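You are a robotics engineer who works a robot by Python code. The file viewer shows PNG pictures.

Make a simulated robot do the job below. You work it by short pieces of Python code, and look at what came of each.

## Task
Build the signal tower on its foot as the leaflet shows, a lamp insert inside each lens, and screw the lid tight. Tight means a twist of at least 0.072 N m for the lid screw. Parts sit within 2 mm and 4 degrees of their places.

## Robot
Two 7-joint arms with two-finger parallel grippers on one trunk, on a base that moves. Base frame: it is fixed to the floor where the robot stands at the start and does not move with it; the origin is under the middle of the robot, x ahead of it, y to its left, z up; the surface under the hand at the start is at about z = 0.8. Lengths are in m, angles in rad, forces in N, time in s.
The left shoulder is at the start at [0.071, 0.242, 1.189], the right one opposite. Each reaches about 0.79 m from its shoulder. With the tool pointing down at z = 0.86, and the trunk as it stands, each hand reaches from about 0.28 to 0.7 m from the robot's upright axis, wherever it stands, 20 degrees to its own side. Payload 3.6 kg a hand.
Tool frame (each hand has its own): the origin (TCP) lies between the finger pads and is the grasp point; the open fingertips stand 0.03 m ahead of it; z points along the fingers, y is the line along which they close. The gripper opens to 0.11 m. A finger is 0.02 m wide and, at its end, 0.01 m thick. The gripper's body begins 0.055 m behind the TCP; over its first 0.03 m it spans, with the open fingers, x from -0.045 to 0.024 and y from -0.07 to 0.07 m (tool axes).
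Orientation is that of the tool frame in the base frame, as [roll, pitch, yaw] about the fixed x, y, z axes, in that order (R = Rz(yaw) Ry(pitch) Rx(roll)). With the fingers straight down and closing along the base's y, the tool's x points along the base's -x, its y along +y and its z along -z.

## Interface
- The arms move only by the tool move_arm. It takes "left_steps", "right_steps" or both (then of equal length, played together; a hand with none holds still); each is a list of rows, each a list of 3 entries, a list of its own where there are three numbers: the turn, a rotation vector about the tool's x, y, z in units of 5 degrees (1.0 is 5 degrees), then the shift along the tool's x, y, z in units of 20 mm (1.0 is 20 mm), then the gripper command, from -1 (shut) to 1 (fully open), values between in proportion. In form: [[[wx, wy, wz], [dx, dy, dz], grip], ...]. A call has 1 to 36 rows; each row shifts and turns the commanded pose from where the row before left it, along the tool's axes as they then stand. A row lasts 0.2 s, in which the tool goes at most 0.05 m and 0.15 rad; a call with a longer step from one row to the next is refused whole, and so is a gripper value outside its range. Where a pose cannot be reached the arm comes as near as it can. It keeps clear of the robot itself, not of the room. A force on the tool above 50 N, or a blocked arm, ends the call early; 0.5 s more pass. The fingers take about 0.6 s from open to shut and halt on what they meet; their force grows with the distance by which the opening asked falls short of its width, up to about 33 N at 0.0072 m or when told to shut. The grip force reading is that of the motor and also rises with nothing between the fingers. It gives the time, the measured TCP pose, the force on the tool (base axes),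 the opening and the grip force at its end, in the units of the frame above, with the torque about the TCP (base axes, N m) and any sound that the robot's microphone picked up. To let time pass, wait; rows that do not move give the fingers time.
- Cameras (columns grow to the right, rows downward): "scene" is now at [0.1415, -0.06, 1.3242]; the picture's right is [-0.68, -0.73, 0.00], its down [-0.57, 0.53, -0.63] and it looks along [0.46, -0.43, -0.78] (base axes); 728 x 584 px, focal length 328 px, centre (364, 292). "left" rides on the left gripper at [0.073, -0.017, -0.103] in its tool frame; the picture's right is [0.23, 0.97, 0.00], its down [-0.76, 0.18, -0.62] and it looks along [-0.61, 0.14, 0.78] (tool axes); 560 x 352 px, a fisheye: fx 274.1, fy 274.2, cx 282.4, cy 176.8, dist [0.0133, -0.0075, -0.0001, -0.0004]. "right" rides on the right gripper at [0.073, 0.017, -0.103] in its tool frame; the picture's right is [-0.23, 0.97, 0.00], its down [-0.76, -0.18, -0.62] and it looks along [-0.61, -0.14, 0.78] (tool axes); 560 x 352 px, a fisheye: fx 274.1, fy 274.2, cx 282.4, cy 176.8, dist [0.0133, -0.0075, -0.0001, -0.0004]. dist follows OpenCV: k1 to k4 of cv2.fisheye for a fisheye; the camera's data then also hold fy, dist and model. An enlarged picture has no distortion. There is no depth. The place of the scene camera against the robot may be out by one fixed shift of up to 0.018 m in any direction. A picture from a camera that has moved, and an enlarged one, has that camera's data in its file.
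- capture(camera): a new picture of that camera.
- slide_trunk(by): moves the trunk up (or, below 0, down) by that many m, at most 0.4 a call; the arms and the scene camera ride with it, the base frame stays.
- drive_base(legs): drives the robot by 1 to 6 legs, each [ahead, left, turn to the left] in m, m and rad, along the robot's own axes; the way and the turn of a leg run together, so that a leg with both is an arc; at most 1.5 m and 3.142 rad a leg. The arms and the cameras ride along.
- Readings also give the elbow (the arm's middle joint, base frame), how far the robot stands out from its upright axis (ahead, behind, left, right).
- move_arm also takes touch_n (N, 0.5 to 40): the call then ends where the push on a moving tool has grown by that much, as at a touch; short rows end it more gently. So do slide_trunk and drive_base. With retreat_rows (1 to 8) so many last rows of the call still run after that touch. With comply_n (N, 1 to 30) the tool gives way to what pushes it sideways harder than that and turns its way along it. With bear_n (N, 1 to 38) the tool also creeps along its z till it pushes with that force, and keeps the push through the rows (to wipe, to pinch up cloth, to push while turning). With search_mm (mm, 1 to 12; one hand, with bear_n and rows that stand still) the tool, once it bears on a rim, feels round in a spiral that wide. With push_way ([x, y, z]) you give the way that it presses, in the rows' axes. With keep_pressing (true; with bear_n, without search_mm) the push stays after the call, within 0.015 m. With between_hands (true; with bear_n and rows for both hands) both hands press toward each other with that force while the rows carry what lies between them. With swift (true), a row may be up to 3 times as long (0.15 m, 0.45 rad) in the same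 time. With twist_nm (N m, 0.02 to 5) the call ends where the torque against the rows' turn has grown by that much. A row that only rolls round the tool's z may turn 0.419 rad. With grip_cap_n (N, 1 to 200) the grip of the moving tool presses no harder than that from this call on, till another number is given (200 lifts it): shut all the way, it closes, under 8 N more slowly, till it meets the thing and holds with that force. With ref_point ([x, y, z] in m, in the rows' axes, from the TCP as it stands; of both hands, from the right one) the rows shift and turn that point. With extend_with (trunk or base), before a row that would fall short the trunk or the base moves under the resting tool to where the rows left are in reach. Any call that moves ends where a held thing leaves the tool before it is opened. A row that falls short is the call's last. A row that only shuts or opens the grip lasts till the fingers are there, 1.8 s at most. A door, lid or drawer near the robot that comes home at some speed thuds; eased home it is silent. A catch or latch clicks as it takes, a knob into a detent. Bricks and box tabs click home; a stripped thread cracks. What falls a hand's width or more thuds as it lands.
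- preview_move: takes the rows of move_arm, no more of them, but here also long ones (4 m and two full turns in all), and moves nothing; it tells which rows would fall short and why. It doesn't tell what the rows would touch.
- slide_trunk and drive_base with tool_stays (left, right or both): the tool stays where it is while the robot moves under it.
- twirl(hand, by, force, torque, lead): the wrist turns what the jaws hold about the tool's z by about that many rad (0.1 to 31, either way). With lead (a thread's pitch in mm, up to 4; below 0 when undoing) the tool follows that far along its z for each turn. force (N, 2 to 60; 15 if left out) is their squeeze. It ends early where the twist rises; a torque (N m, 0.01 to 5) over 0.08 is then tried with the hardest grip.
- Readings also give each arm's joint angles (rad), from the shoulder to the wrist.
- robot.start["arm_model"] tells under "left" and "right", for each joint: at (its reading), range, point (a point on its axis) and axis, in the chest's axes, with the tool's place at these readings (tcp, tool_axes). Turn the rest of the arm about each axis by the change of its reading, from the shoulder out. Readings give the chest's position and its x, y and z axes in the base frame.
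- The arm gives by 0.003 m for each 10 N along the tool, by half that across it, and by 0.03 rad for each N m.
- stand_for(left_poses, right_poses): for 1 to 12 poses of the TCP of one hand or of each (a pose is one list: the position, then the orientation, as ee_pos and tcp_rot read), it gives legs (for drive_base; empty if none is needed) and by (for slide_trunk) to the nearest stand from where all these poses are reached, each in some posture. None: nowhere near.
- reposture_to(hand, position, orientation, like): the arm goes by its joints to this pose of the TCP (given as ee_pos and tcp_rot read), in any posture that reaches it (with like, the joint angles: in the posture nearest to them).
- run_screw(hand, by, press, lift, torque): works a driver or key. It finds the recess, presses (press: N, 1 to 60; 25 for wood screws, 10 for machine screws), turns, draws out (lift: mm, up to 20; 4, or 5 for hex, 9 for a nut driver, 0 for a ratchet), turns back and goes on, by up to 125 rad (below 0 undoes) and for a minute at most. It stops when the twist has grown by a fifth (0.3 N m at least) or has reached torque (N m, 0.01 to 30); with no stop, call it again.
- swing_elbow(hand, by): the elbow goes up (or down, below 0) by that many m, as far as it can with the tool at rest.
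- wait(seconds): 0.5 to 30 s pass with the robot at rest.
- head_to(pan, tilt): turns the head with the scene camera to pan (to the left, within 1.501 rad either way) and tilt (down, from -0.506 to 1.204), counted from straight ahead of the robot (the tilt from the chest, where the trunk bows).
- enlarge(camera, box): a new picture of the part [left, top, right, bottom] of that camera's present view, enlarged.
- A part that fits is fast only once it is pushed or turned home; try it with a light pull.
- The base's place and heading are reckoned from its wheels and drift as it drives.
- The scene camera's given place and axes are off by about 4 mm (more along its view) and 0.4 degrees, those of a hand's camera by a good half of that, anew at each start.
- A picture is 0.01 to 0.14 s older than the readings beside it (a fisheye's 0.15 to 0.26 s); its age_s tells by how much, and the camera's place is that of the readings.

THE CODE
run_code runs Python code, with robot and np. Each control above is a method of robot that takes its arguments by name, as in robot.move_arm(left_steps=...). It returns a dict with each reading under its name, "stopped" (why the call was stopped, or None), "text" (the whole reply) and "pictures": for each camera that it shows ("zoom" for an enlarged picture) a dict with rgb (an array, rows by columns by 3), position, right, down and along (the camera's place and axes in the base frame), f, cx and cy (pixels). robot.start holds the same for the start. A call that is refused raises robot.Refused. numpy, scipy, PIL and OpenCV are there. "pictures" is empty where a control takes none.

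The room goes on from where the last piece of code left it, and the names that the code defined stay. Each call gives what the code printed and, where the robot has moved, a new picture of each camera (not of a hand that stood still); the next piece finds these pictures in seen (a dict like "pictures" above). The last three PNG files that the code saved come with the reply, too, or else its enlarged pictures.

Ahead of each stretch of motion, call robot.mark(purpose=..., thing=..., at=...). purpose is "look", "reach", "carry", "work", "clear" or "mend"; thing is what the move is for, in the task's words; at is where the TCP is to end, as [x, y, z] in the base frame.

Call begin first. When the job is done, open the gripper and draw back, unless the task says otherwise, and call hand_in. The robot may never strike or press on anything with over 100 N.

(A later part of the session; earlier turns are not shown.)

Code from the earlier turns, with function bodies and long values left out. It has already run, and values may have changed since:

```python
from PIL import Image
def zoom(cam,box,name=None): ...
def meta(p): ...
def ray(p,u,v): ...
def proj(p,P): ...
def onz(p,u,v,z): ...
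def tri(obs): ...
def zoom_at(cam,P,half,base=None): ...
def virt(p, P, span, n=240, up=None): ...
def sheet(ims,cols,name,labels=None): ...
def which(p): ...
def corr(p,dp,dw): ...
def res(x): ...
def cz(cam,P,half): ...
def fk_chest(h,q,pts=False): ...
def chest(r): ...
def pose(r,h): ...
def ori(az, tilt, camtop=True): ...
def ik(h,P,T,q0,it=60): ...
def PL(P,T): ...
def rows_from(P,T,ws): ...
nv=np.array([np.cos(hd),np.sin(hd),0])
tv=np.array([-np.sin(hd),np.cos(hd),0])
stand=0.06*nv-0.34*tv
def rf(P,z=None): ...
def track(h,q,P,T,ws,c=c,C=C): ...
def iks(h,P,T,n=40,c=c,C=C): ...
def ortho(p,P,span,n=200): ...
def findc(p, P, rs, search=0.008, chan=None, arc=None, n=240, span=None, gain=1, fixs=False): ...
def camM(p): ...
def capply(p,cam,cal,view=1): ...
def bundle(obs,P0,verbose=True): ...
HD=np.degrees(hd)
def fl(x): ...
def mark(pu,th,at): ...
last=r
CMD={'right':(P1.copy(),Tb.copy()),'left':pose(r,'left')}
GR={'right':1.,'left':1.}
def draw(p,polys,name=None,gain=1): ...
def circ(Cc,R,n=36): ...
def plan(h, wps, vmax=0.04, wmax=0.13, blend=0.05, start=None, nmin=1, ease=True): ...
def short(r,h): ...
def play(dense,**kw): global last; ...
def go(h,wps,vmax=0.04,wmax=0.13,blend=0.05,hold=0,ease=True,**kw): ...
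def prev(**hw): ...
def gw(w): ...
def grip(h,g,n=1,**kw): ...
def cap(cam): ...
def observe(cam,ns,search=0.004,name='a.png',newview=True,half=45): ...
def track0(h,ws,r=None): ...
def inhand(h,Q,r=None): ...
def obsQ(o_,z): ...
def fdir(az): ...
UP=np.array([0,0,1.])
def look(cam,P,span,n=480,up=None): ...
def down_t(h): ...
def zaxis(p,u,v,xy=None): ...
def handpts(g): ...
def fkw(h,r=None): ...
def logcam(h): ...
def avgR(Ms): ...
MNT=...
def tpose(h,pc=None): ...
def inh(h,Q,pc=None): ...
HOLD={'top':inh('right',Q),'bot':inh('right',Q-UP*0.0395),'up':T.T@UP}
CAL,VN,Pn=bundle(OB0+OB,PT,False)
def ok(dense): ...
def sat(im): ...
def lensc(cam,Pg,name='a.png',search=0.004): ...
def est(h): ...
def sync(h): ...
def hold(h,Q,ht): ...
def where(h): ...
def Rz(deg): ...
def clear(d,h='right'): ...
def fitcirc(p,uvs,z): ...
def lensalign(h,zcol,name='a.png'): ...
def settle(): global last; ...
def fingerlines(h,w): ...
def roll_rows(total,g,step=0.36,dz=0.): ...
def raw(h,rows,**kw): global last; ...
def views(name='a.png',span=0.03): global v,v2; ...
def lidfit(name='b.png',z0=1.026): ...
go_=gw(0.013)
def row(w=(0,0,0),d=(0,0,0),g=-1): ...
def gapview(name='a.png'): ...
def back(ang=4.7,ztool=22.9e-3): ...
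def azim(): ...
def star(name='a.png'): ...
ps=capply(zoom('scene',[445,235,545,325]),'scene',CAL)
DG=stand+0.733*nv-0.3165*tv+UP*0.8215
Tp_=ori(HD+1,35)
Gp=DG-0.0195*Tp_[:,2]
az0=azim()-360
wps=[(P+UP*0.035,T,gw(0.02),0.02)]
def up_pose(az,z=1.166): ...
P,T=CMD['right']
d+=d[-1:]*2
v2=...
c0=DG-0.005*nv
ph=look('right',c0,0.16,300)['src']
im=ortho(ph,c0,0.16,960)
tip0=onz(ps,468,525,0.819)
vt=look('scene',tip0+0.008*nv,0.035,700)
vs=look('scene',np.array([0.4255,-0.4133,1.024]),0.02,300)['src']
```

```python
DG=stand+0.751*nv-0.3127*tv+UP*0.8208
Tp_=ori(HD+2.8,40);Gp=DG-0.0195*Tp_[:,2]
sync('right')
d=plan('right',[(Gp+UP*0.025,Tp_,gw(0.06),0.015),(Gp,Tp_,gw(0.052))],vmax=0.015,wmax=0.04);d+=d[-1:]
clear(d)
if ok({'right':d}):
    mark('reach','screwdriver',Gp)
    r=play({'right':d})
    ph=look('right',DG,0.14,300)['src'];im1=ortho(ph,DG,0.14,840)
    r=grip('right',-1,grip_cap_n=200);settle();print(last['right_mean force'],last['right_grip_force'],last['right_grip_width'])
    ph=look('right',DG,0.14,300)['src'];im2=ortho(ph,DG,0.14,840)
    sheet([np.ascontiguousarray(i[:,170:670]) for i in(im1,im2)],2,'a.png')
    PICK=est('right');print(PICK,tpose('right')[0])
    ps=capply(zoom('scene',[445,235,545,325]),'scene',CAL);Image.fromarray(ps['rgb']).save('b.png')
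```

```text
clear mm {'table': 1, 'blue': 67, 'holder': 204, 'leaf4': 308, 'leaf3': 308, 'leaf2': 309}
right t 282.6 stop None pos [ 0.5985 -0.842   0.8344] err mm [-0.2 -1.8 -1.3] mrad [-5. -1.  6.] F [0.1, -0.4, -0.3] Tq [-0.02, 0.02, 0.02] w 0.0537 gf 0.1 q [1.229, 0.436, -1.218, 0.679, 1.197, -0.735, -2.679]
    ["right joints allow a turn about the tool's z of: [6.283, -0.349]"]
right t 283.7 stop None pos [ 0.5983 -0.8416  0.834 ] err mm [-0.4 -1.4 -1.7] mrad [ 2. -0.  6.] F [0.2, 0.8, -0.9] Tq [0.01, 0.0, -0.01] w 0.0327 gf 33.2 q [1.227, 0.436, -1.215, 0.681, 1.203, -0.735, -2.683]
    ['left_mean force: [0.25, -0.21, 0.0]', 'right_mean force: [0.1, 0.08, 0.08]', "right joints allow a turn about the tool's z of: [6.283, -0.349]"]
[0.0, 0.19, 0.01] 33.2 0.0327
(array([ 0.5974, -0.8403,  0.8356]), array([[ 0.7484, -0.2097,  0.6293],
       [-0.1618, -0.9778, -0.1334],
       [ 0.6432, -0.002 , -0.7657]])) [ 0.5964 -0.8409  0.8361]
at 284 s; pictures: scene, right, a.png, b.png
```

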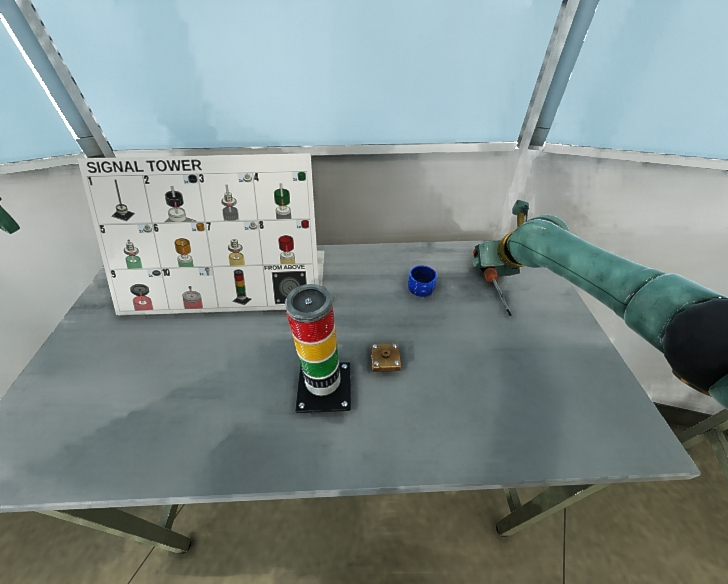

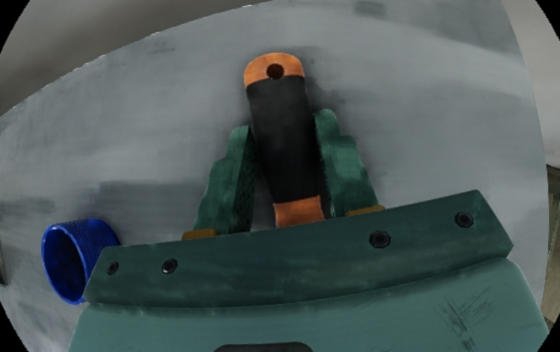

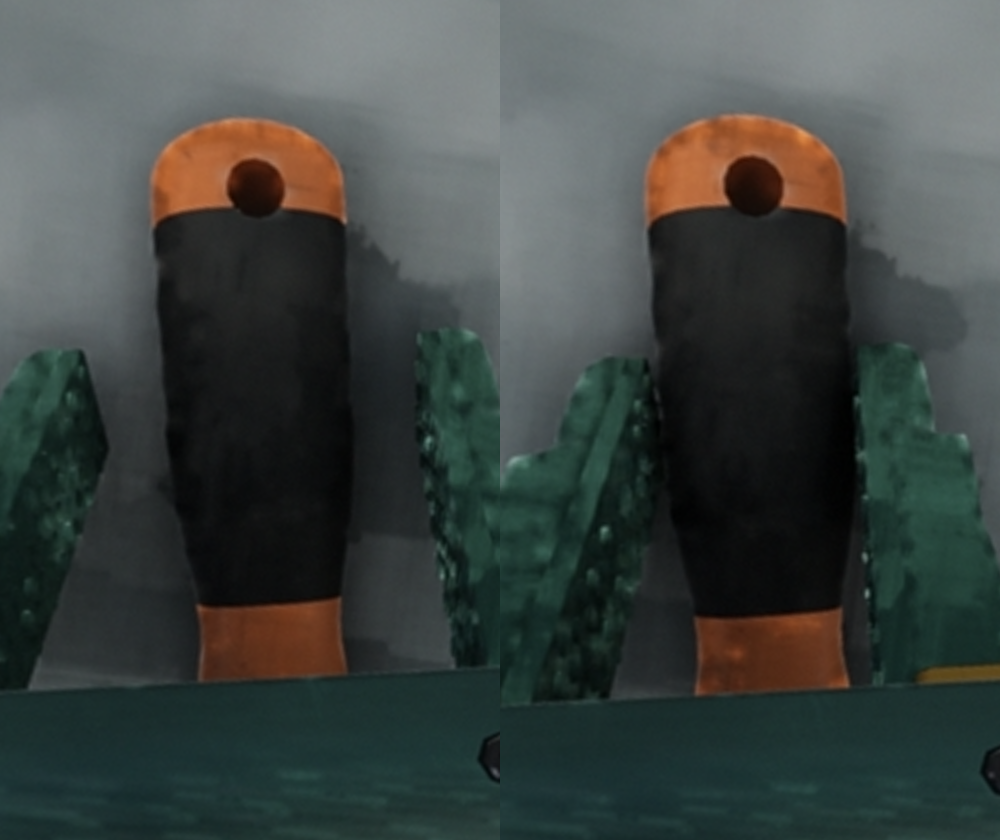

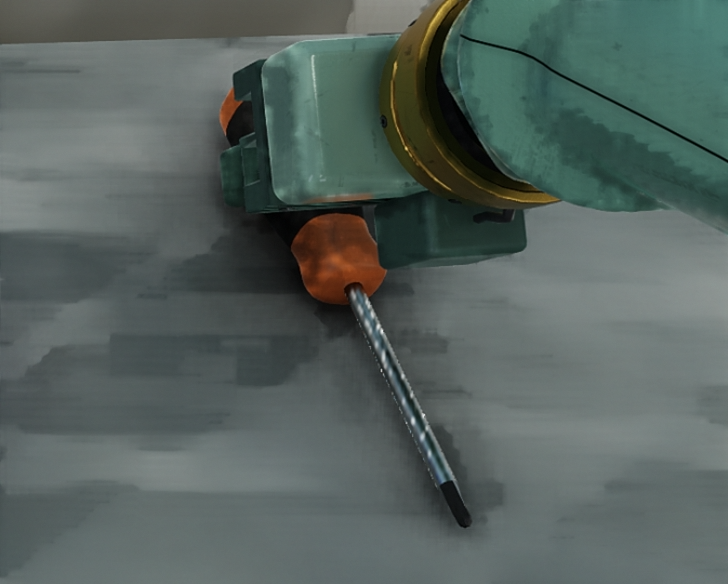

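```python
P,T=PICK;CMD['right']=PICK
u=fdir(HD+3.0)*np.cos(np.radians(3.6))+UP*np.sin(np.radians(3.6))
gc=inh('right',DG);gc[1]=0;ut=T.T@u;ut[1]=0;ut/=np.linalg.norm(ut)
HOLD.update(top=gc,up=ut,bot=gc-0.154*ut);print(HOLD)
TILT=180-np.degrees(np.arctan2(ut[0],ut[2]));print(TILT)
SH=np.array([0.4252,-0.4132,1.0245])
def upp(az,tip): T_=ori(HD+az,TILT);return np.array(tip)-T_@HOLD['bot'],T_,-1
wps=[(P+UP*0.09-0.03*nv,T,-1,0.04),(stand+0.58*nv-0.18*tv+UP*1.1,ori(HD+20,85),-1,0.1),(*upp(55,SH+UP*0.03-0.09*tv+0.02*nv),0.04),upp(72,SH+UP*0.02)]
d=plan('right',wps,vmax=0.035,wmax=0.12);d+=d[-1:]*2
print(len(d),[np.round(rf(p+t@HOLD['bot'])*1000) for p,t,g in d[::2]])
if clear(d[1:])>0.01 and ok({'right':d}):
    mark('carry','screwdriver',upp(72,SH)[0])
    r=play({'right':d});bo,to=where('right')
    v2=look('scene',SH+UP*0.07,0.2,800);draw(v2,[[bo+(to-bo)*k for k in np.linspace(0,1,20)]],'a.png',1.2)
    v3=look('scene',SH+UP*0.012,0.045,800);draw(v3,[],'b.png',1.6)
```

```text
{'top': array([0.0013, 0.    , 0.0211]), 'bot': array([-0.1226,  0.    , -0.0704]), 'up': array([0.8045, 0.    , 0.5939])}
126.43355552208075
25 [array([ 595., -321.,  821.]), array([ 577., -321.,  875.]), array([ 553., -305.,  911.]), array([ 531., -277.,  931.]), array([ 516., -246.,  953.]), array([ 504., -210.,  975.]), array([ 499., -176.,  992.]), array([ 494., -137., 1008.]), array([ 488.,  -93., 1027.]), array([ 483.,  -44., 1046.]), array([ 466.,   19., 1048.]), array([ 459.,   53., 1044.]), array([ 459.,   53., 1044.])]
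clear mm {'table': 33, 'tower': 75, 'blue': 81, 'holder': 207, 'leaf4': 214, 'leaf3': 221}
right t 289.3 stop None pos [ 0.4195 -0.4269  1.1839] err mm [ 3.2 -0.1 -1. ] mrad [-3.  5. -3.] F [0.3, 0.0, -1.5] Tq [0.02, 0.04, -0.01] w 0.0325 gf 32.4 q [0.654, 0.239, -0.707, 1.97, -0.764, 0.302, -1.742]
    ['left_mean force: [-0.51, 0.31, 0.08]', 'right_mean force: [0.37, -0.18, -0.69]', "right joints allow a turn about the tool's z of: [6.283, -1.571]"]
bottom [ 0.4273 -0.4126  1.0443] top [ 0.428  -0.4122  1.1983] up [0.0049 0.003  1.    ]
at 289 s; pictures: scene, right, a.png, b.png
```

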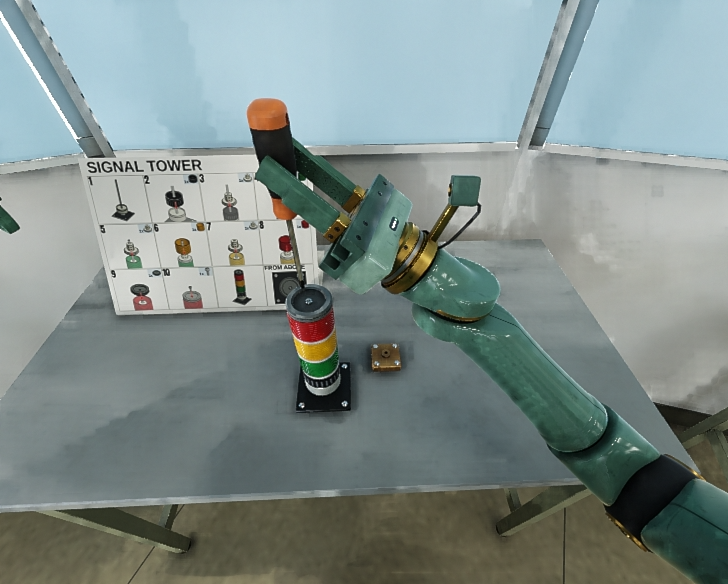

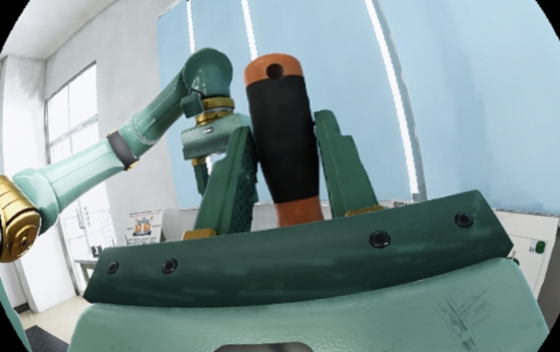

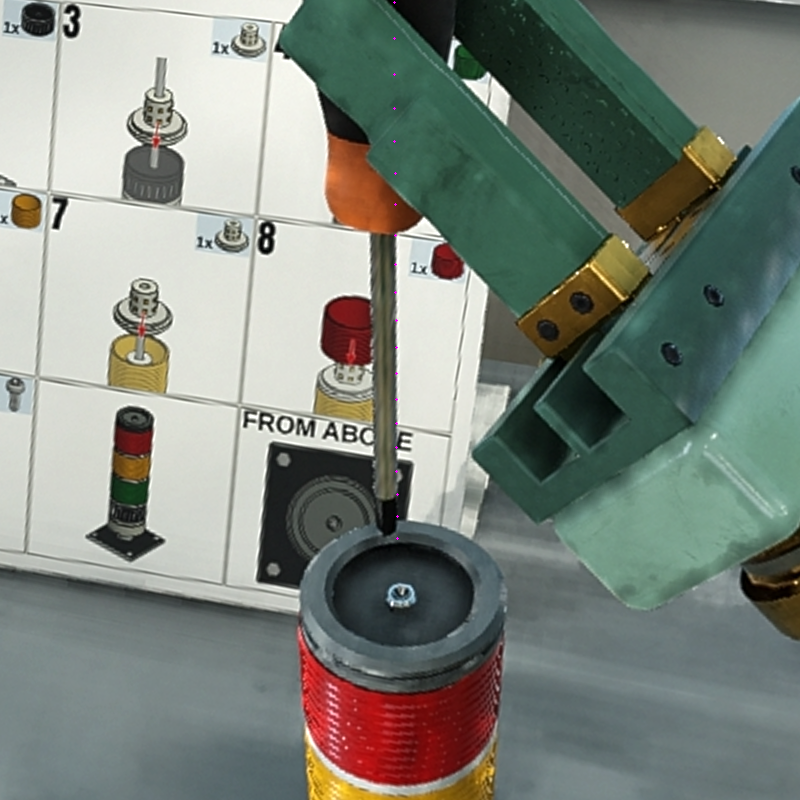

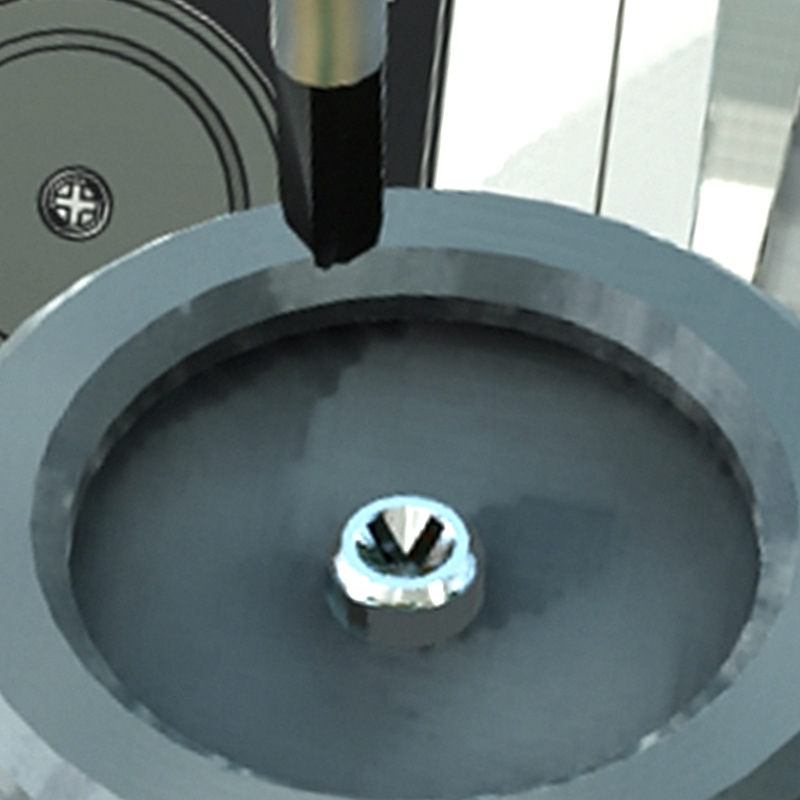

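```python
print(last['right_elbow'],rf(last['right_elbow']))
SCR=onz(v3,406,540,1.0245);print('screw',SCR)
tp=onz(v3,333,255,bo[2]-0.0005);print('tip seen',tp,'arm',bo)
off=bo-tp
sync('right')
tgt=SCR+off
track0('right',[upp(a,tgt)[:2] for a in(46,30,15,0,-15)])
prev(right=[upp(a,tgt) for a in(46,30,15,0,-15,-30)])
d=plan('right',[upp(46,tgt+UP*0.006)],vmax=0.01,wmax=0.08);d+=d[-1:]*2
if ok({'right':d}):
    r=play({'right':d});bo,to=where('right');print(last['right_elbow'])
    v2=look('scene',SH+UP*0.09,0.26,800);draw(v2,[[bo+(to-bo)*k for k in np.linspace(0,1,20)]],'a.png',1.2)
    v3=look('scene',SH+UP*0.006,0.035,800);draw(v3,[],'b.png',2)
```

```text
[0.1242, -0.6992, 0.9324] [ 0.2436 -0.302   0.9324]
screw [ 0.4257 -0.4136  1.0245]
tip seen [ 0.4296 -0.4097  1.0438] arm [ 0.4273 -0.4126  1.0443]
[ 0.4094 -0.4248  1.1654] [ 0.42  0.1  -0.72  2.11 -0.93 -0.09 -1.89] [ 0.0754 -0.6396  0.8977]
[ 0.4077 -0.4206  1.1654] [ 0.26 -0.11 -0.71  2.11 -1.17 -0.19 -2.  ] [ 0.0448 -0.563   0.8887]
[ 0.4072 -0.4164  1.1654] [ 0.15 -0.29 -0.74  2.05 -1.77 -0.31 -1.68] [ 0.0251 -0.5024  0.8985]
[ 0.4077 -0.4122  1.1654] [ 0.16 -0.36 -0.81  1.93 -1.93 -0.63 -1.58] [ 0.034  -0.4807  0.9084]
[ 0.4094 -0.4083  1.1654] [ 0.18 -0.48 -0.82  1.76 -2.04 -0.93 -1.51] [ 0.047  -0.4521  0.9254]
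right hand would fall short: row 4 (row 4: the arm would meet the robot's body; short by 0.002 m and 0.105 rad; another posture of the arm reaches the last pose; with extend_with the robot looks for a place from which the rows are in reach)
right t 291.4 stop None pos [ 0.4094 -0.4258  1.1707] err mm [-0.  -1.  -0.7] mrad [-1. -1. -3.] F [-0.1, 0.6, -0.8] Tq [-0.02, -0.02, -0.03] w 0.0325 gf 32.7 q [0.45, 0.113, -0.742, 2.117, -0.923, -0.134, -1.866]
    ['left_mean force: [-0.09, -0.02, 0.05]', 'right_mean force: [0.21, -0.27, -0.92]', "right joints allow a turn about the tool's z of: [4.538, -3.491]"]
bottom [ 0.4241 -0.4173  1.0306] top [ 0.4239 -0.4172  1.1846] up [-0.0008  0.0006  1.    ]
[0.0826, -0.6449, 0.9008]
at 291 s; pictures: scene, right, a.png, b.png
```

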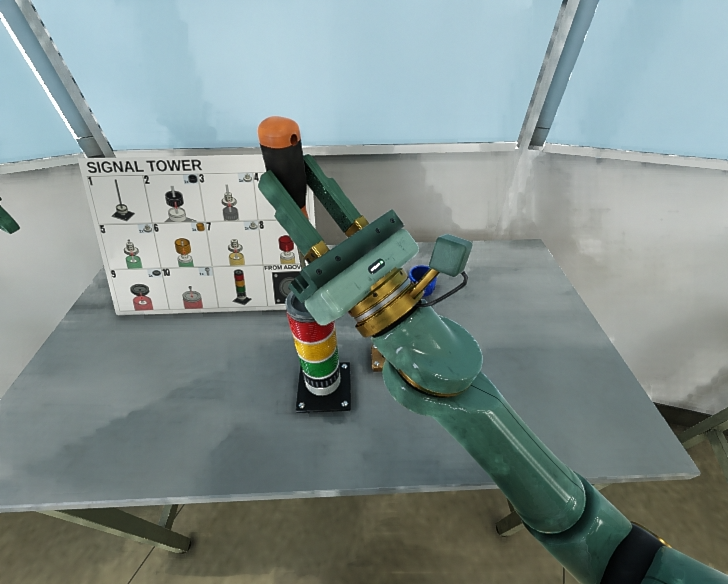

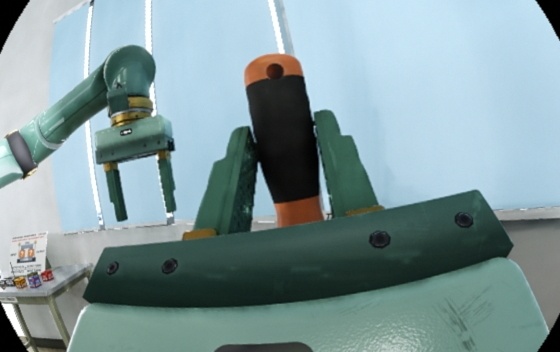

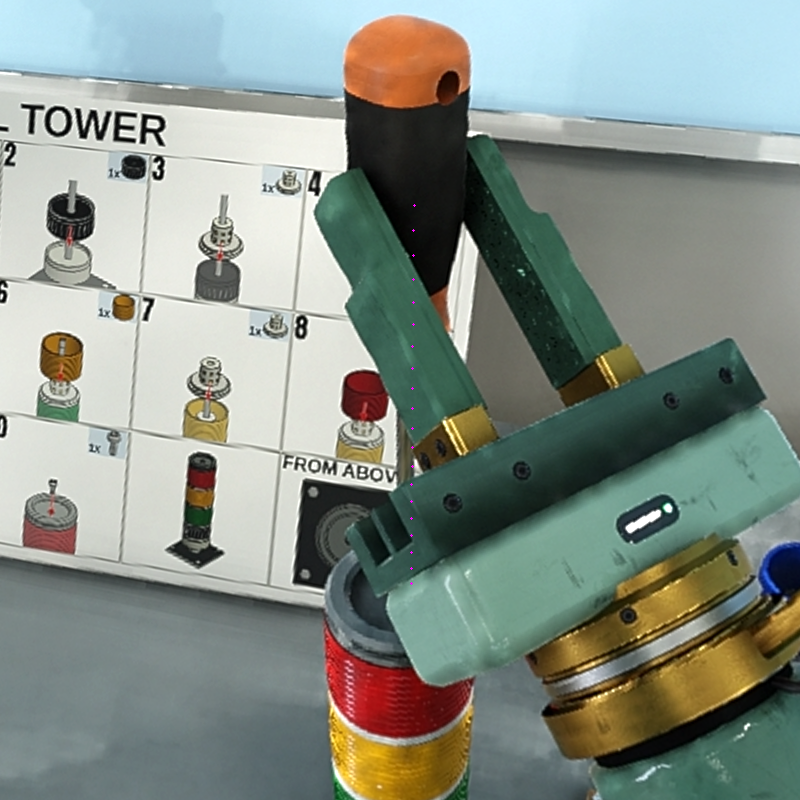

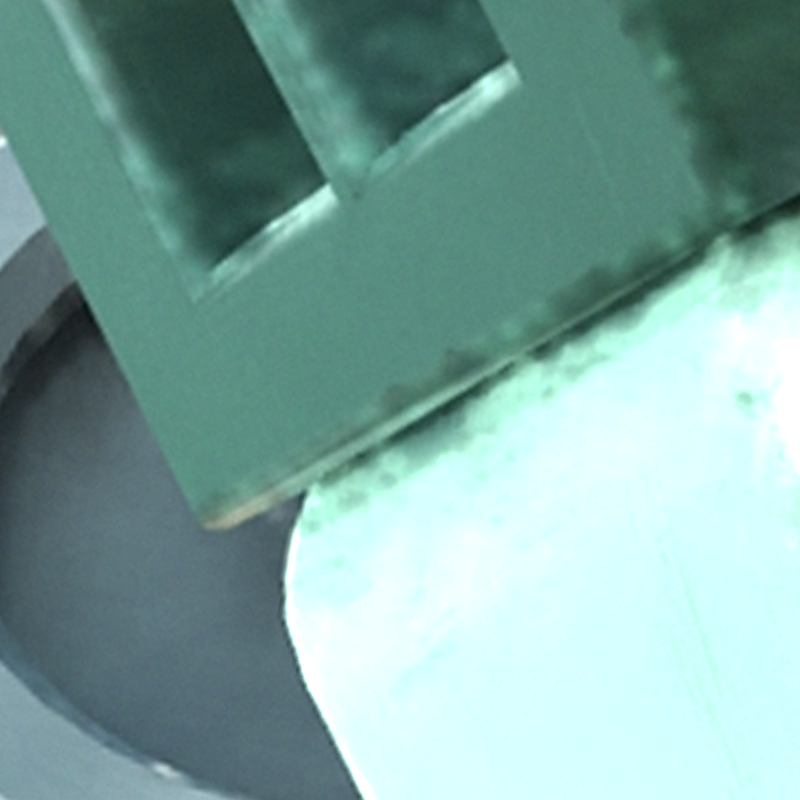

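```python
mark('carry','screwdriver',upp(46,tgt)[0])
last=robot.swing_elbow(hand='right',by=0.11);short(last,'right');print(last['right_elbow'])
prev(right=[upp(a,tgt) for a in(46,30,15,0,-15,-30)])
sync('left')
Tv=ori(HD-85,60);camp=SH-0.22*fdir(HD-90)+UP*0.2
Pv=camp-Tv@MNT['left'][0];print(rf(Pv))
dl=plan('left',[(Pv,Tv,GR['left'])],vmax=0.035,wmax=0.13);dl+=dl[-1:]*2
if clear(dl,'left')>0.03 and ok({'left':dl}):
    mark('look','lid screw',Pv)
    r=play({'left':dl})
    v=look('left',SH+UP*0.006,0.04,800);draw(v,[],'a.png',1.5)
    bo,to=where('right')
    v2=look('scene',SH+UP*0.09,0.26,800);draw(v2,[[bo+(to-bo)*k for k in np.linspace(0,1,20)]],'b.png',1.2)
```

```text
right t 292.9 stop None pos [ 0.4093 -0.4257  1.1705] err mm [-0.1 -0.9 -0.9] mrad [-0. -3. -3.] F [-0.1, 0.1, -1.6] Tq [0.0, 0.01, -0.03] w 0.0325 gf 32.8 q [1.038, 0.45, -1.356, 2.115, -1.038, -0.92, -0.946]
[0.1725, -0.7687, 1.0156]
every row is in reach
[0.4465 0.2191 1.1098]
clear mm {'tower': 133, 'leaf4_5': 204, 'leaf4_4': 205, 'leaf3_5': 206, 'leaf3_4': 206, 'leaf4_6': 214}
left t 295.9 stop None pos [ 0.4569 -0.2508  1.111 ] err mm [-0.  -1.   1.2] mrad [-2.  1.  2.] F [0.0, -0.1, -0.1] Tq [-0.01, -0.01, 0.01] w 0.0689 gf 0.1 q [1.801, 1.304, -1.63, 1.941, -0.942, 1.136, -1.449]
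    ['left_mean force: [0.28, -0.29, 0.24]', 'right_mean force: [0.31, -0.1, -0.89]', "left joints allow a turn about the tool's z of: [1.571, -4.712]"]
bottom [ 0.4243 -0.4169  1.0301] top [ 0.424  -0.4167  1.1841] up [-0.0016  0.001   1.    ]
at 296 s; pictures: scene, left, a.png, b.png
```

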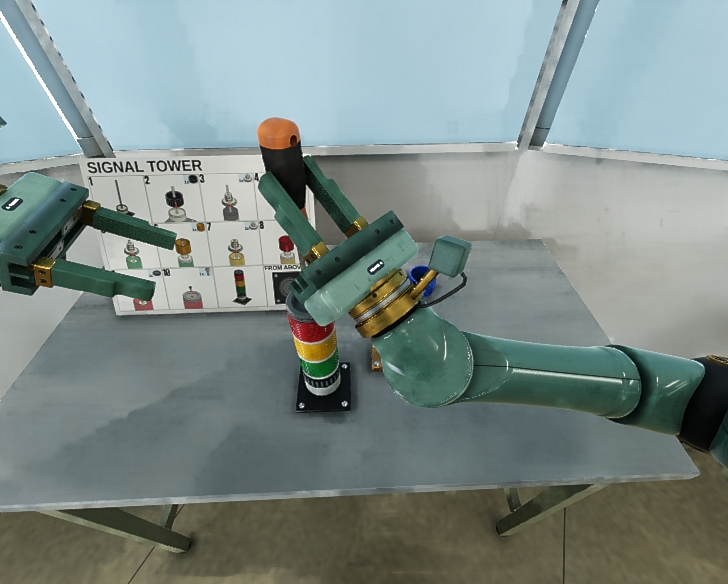

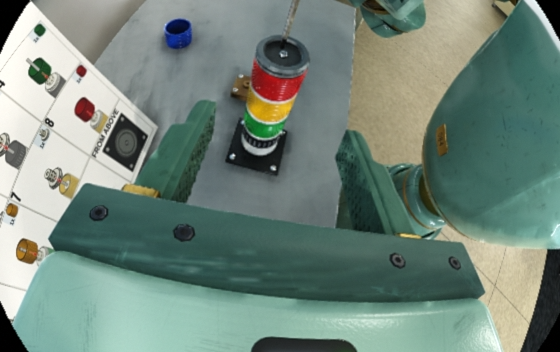

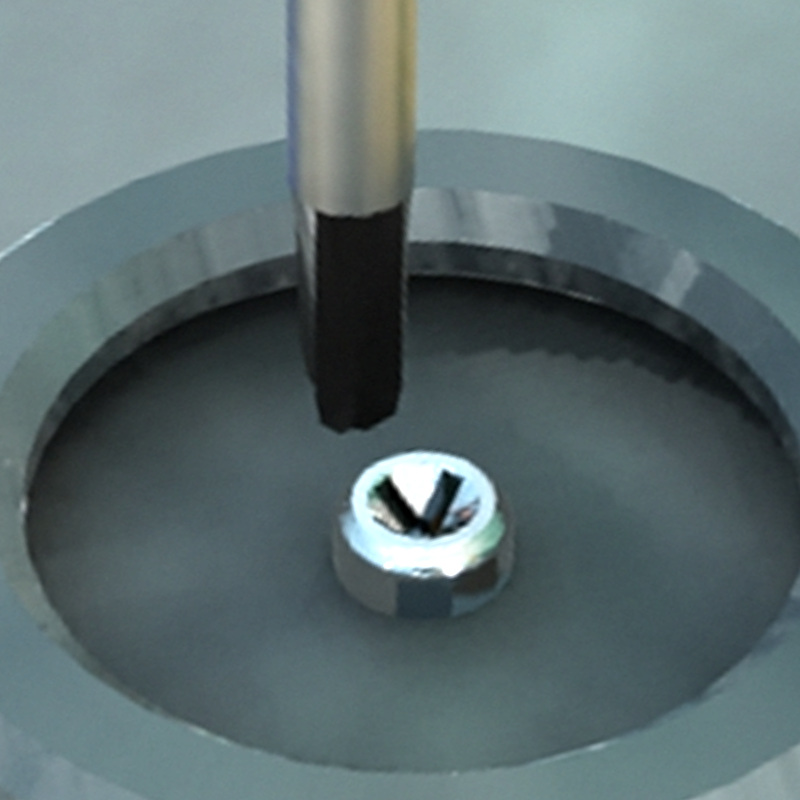

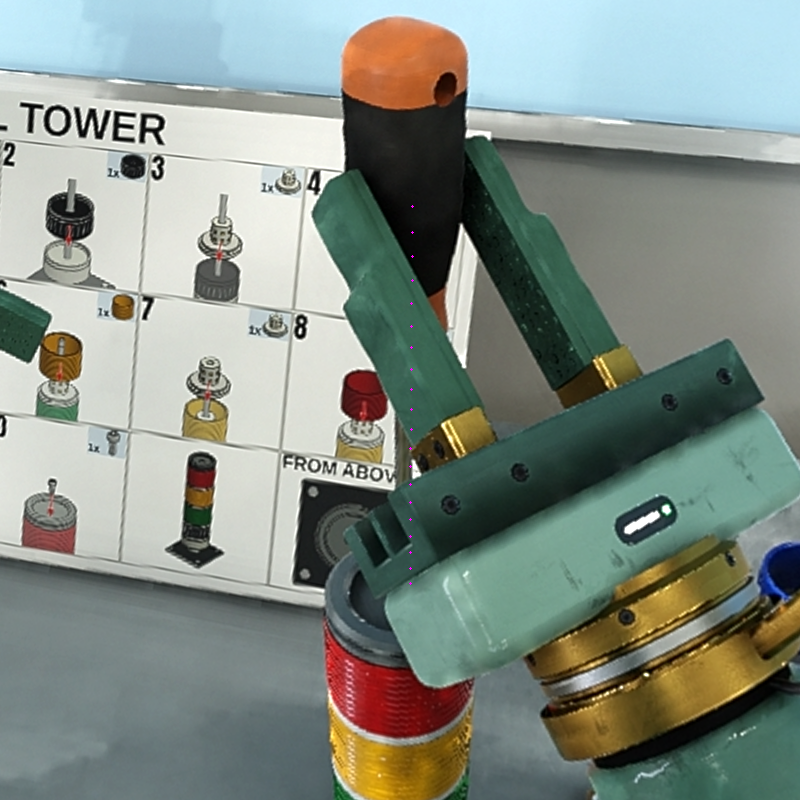

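```python
sync('right');P,T=CMD['right']
P2=P+0.0034*v['right']+0.0023*tv
mark('carry','screwdriver',P2-UP*0.006)
r=play({'right':[((P+P2)/2+UP*0.0003,T,-1),(P2,T,-1),(P2,T,-1),(P2,T,-1)]});bo,to=where('right')
TV=[]
def tipview(name='a.png'):
    global v
    v=look('left',SH+UP*0.003,0.025,600);TV.append(draw(v,[],gain=1.5));sheet(TV[-3:],3,name)
tipview()
```

```text
right t 296.7 stop None pos [ 0.4068 -0.4226  1.1703] err mm [-0.6 -0.6 -0.2] mrad [0. 0. 1.] F [0.5, 0.0, -0.8] Tq [-0.05, -0.03, -0.01] w 0.0327 gf 33.1 q [1.031, 0.443, -1.358, 2.121, -1.033, -0.923, -0.962]
    ['left_mean force: [-0.05, 0.3, 0.17]', 'right_mean force: [-0.28, -0.14, -0.9]', "right joints allow a turn about the tool's z of: [6.283, -3.491]"]
bottom [ 0.4216 -0.4137  1.0299] top [ 0.4213 -0.4135  1.1839] up [-0.0015  0.0008  1.    ]
at 297 s; pictures: scene, a.png
```

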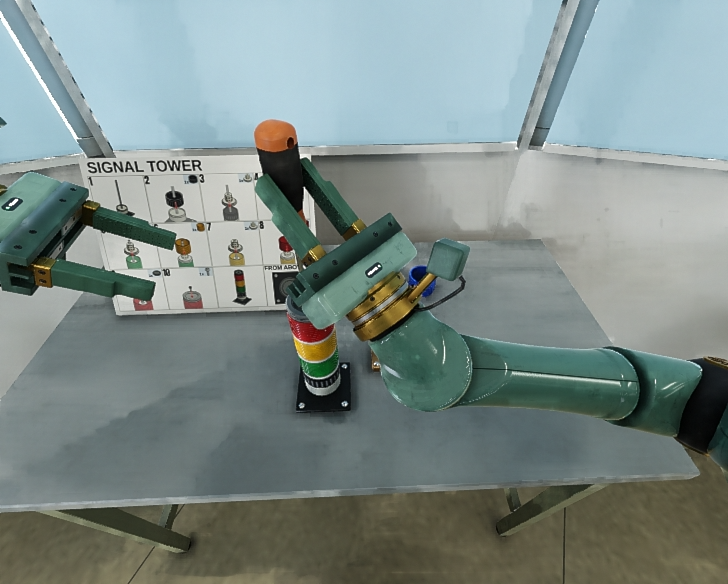

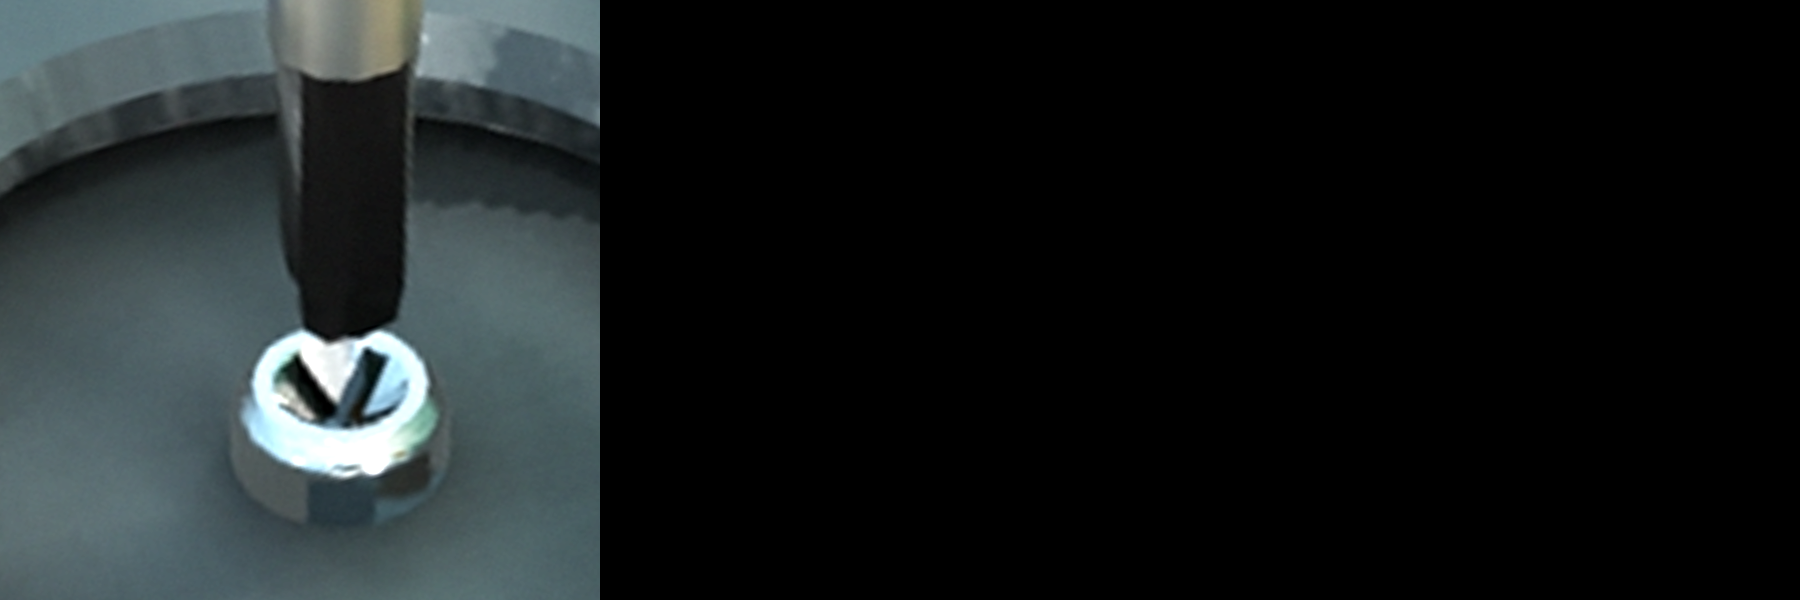

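```python
P,T=CMD['right']
r=play({'right':[(P-UP*z,T,-1) for z in np.arange(0.001,0.0115,0.0012)]},touch_n=3.5)
settle();bo,to=where('right');print(last['right_mean force']);tipview()
```

```text
right t 298.8 stop stopped in row 8 (right hand): the force on the tool changed by as much as was asked; the commanded pose now lies on the row's line, as far along as the tool got pos [ 0.409  -0.4223  1.1645] err mm [ 1.6 -0.3  4.6] mrad [-2. -1. -0.] F [0.4, -0.7, 0.0] Tq [-0.07, -0.01, 0.0] w 0.0327 gf 33.4 q [1.019, 0.445, -1.361, 2.11, -1.061, -0.92, -0.946]
    ["right joints allow a turn about the tool's z of: [6.283, -3.491]", "stopped in row 8 (right hand): the force on the tool changed by as much as was asked; the commanded pose now lies on the row's line, as far along as the tool got"]
bottom [ 0.4225 -0.4143  1.0242] top [ 0.4223 -0.4136  1.1782] up [-0.0013  0.0044  1.    ]
[0.15, -0.62, -0.26]
at 299 s; pictures: scene, right, a.png
```

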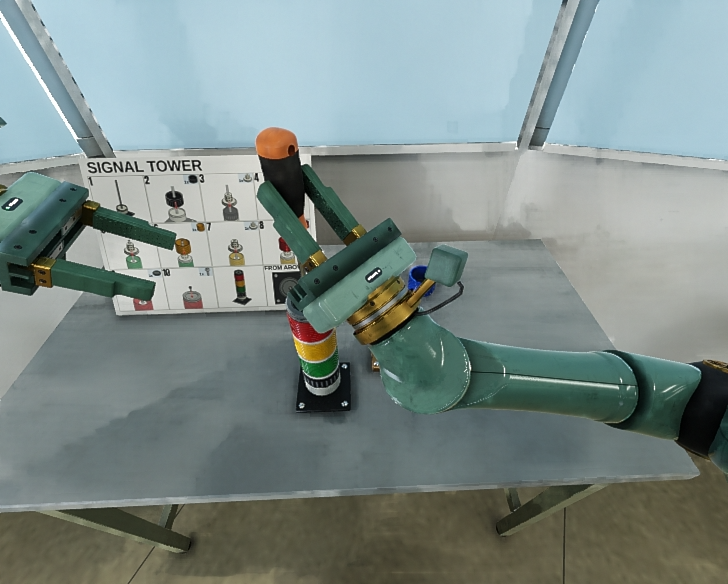

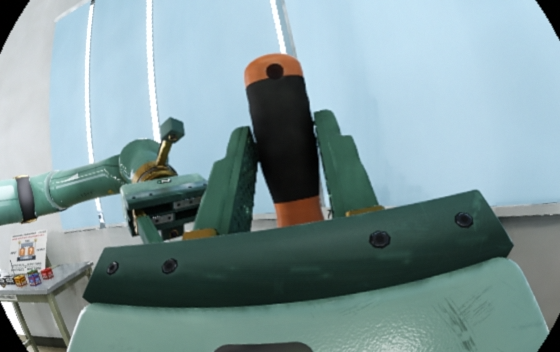

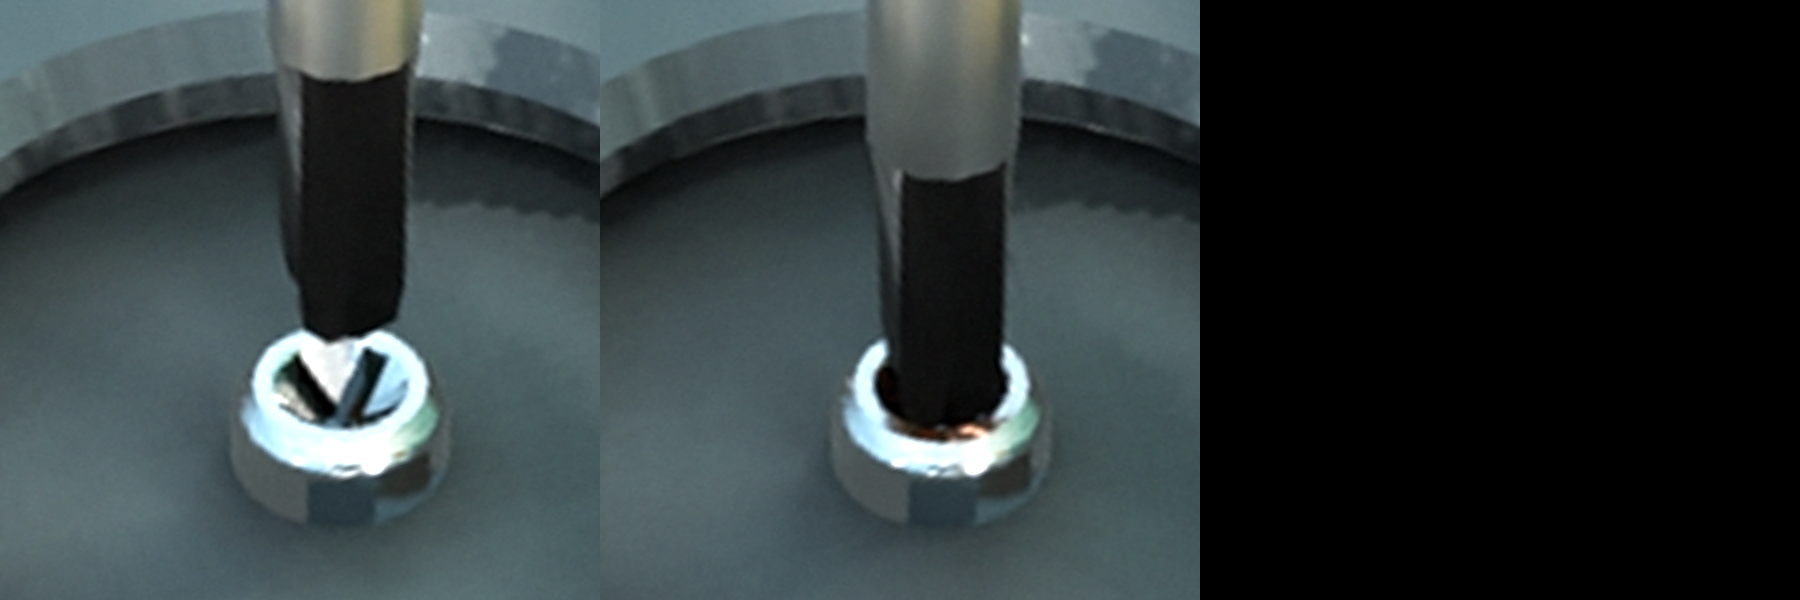

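```python
def azd(): z=pose(last,'right')[1][:,2];return np.degrees(np.arctan2(z[1],z[0]))-HD
mark('work','lid screw',CMD['right'][0])
a0=azd()
rows=[row()]*3+[row(w=-ut*0.03)]*30
r=raw('right',rows,ref_point=fl(gc),bear_n=9,push_way=fl(-ut),twist_nm=0.12)
print('turned',a0-azd());bo,to=where('right')
def axis_torque():
    P,T=pose(last,'right');F=np.array(last['right_mean force']);M=np.array(last['right_wrist_torque'])
    return (M-np.cross(T@gc,F))@(T@ut)
settle();print(last['right_mean force'],last['right_wrist_torque'],axis_torque());tipview()
```

```text
right t 301.6 stop stopped in row 9 (right hand): the torque grew by the amount asked; the commanded pose is now the measured one pos [ 0.4067 -0.4196  1.1623] err mm [0. 0. 0.] mrad [0. 0. 0.] F [0.1, -0.9, 1.6] Tq [0.0, -0.02, -0.01] w 0.0325 gf 33.2 q [0.965, 0.38, -1.347, 2.11, -1.007, -1.025, -1.089]
    ["right joints allow a turn about the tool's z of: [6.283, -3.665]", 'stopped in row 9 (right hand): the torque grew by the amount asked; the commanded pose is now the measured one']
turned 7.141621671374196
bottom [ 0.4235 -0.413   1.0227] top [ 0.4215 -0.4123  1.1767] up [-0.0133  0.0041  0.9999]
[-0.66, -0.08, 1.75] [0.0, 0.01, 0.04] 0.03730389382371844
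at 302 s; pictures: scene, right, a.png
```

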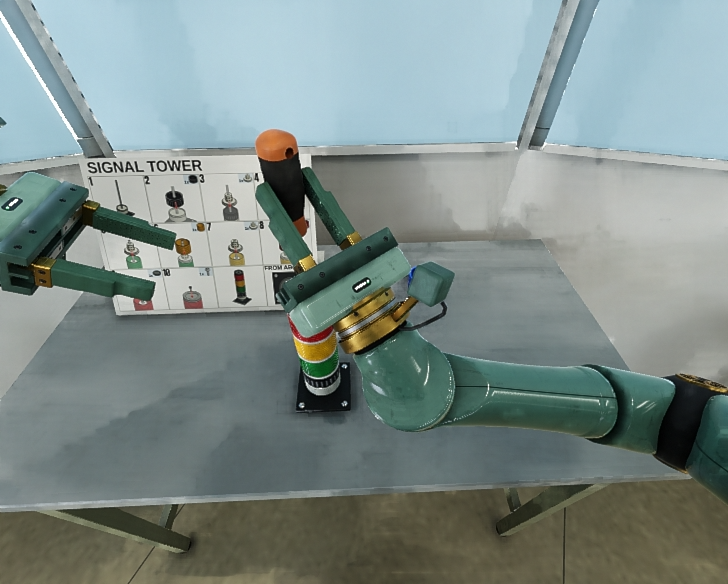

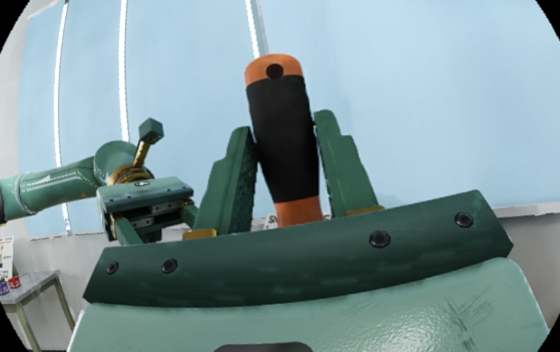

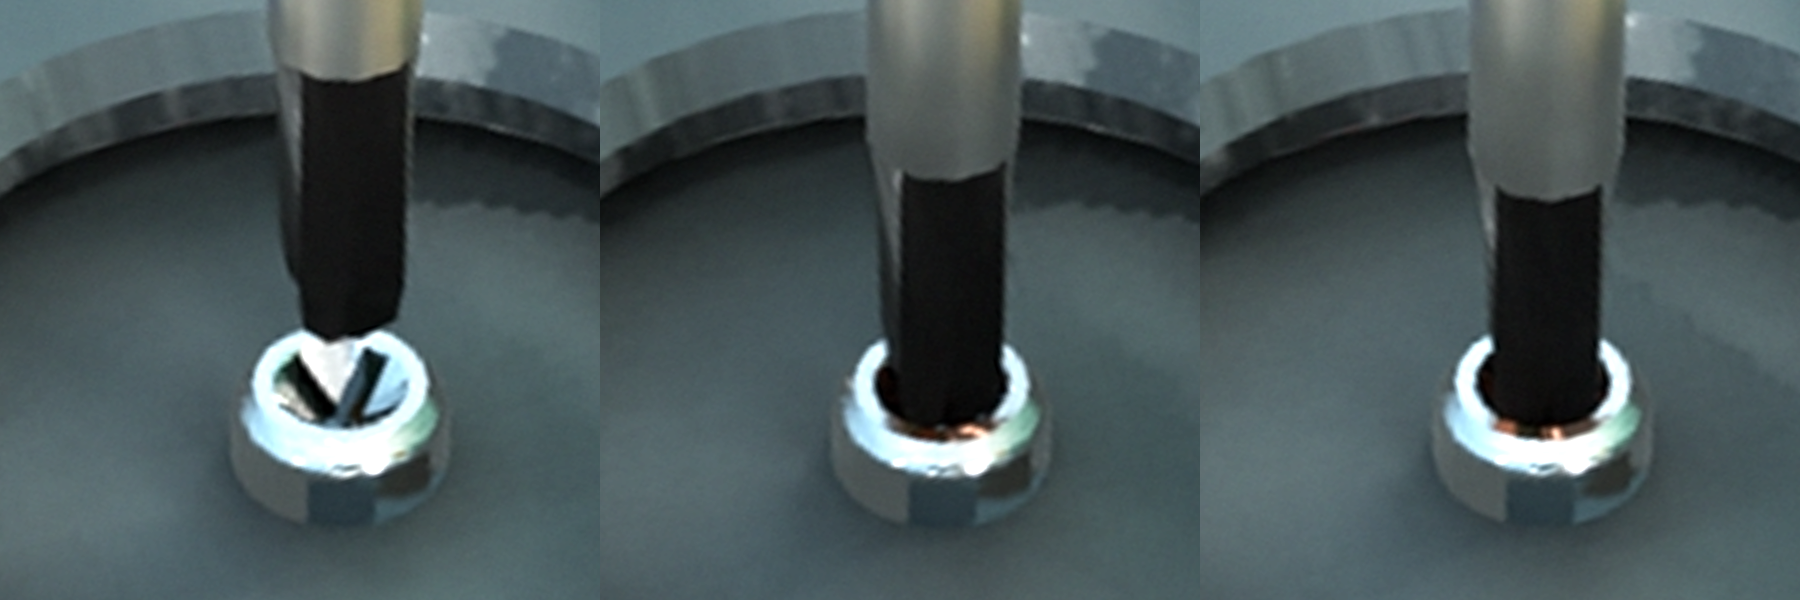

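```python
a0=azd()
rows=[row()]*3+[row(w=-ut*0.025)]*28
print(robot.preview_move(right_steps=rows)['text'])
r=raw('right',rows,ref_point=fl(gc),bear_n=10,push_way=fl(-ut),twist_nm=0.12)
print('turned',a0-azd());bo,to=where('right')
settle();print(last['right_mean force'],last['right_wrist_torque'],axis_torque());tipview()
```

```text
every row is in reach
right t 303.8 stop stopped in row 6 (right hand): the torque grew by the amount asked; the commanded pose is now the measured one pos [ 0.4066 -0.4192  1.1622] err mm [0. 0. 0.] mrad [0. 0. 0.] F [-0.7, -1.4, 2.7] Tq [-0.05, -0.01, 0.04] w 0.0325 gf 32.3 q [0.951, 0.365, -1.342, 2.105, -1.007, -1.047, -1.114]
    ["right joints allow a turn about the tool's z of: [5.76, -3.665]", 'stopped in row 6 (right hand): the torque grew by the amount asked; the commanded pose is now the measured one']
turned 1.6850117534006444
bottom [ 0.4242 -0.4133  1.0223] top [ 0.4215 -0.4129  1.1763] up [-0.0177  0.0025  0.9998]
[-0.45, 0.08, 2.01] [-0.02, 0.04, -0.03] -0.03297830518965394
at 304 s; pictures: scene, a.png
```

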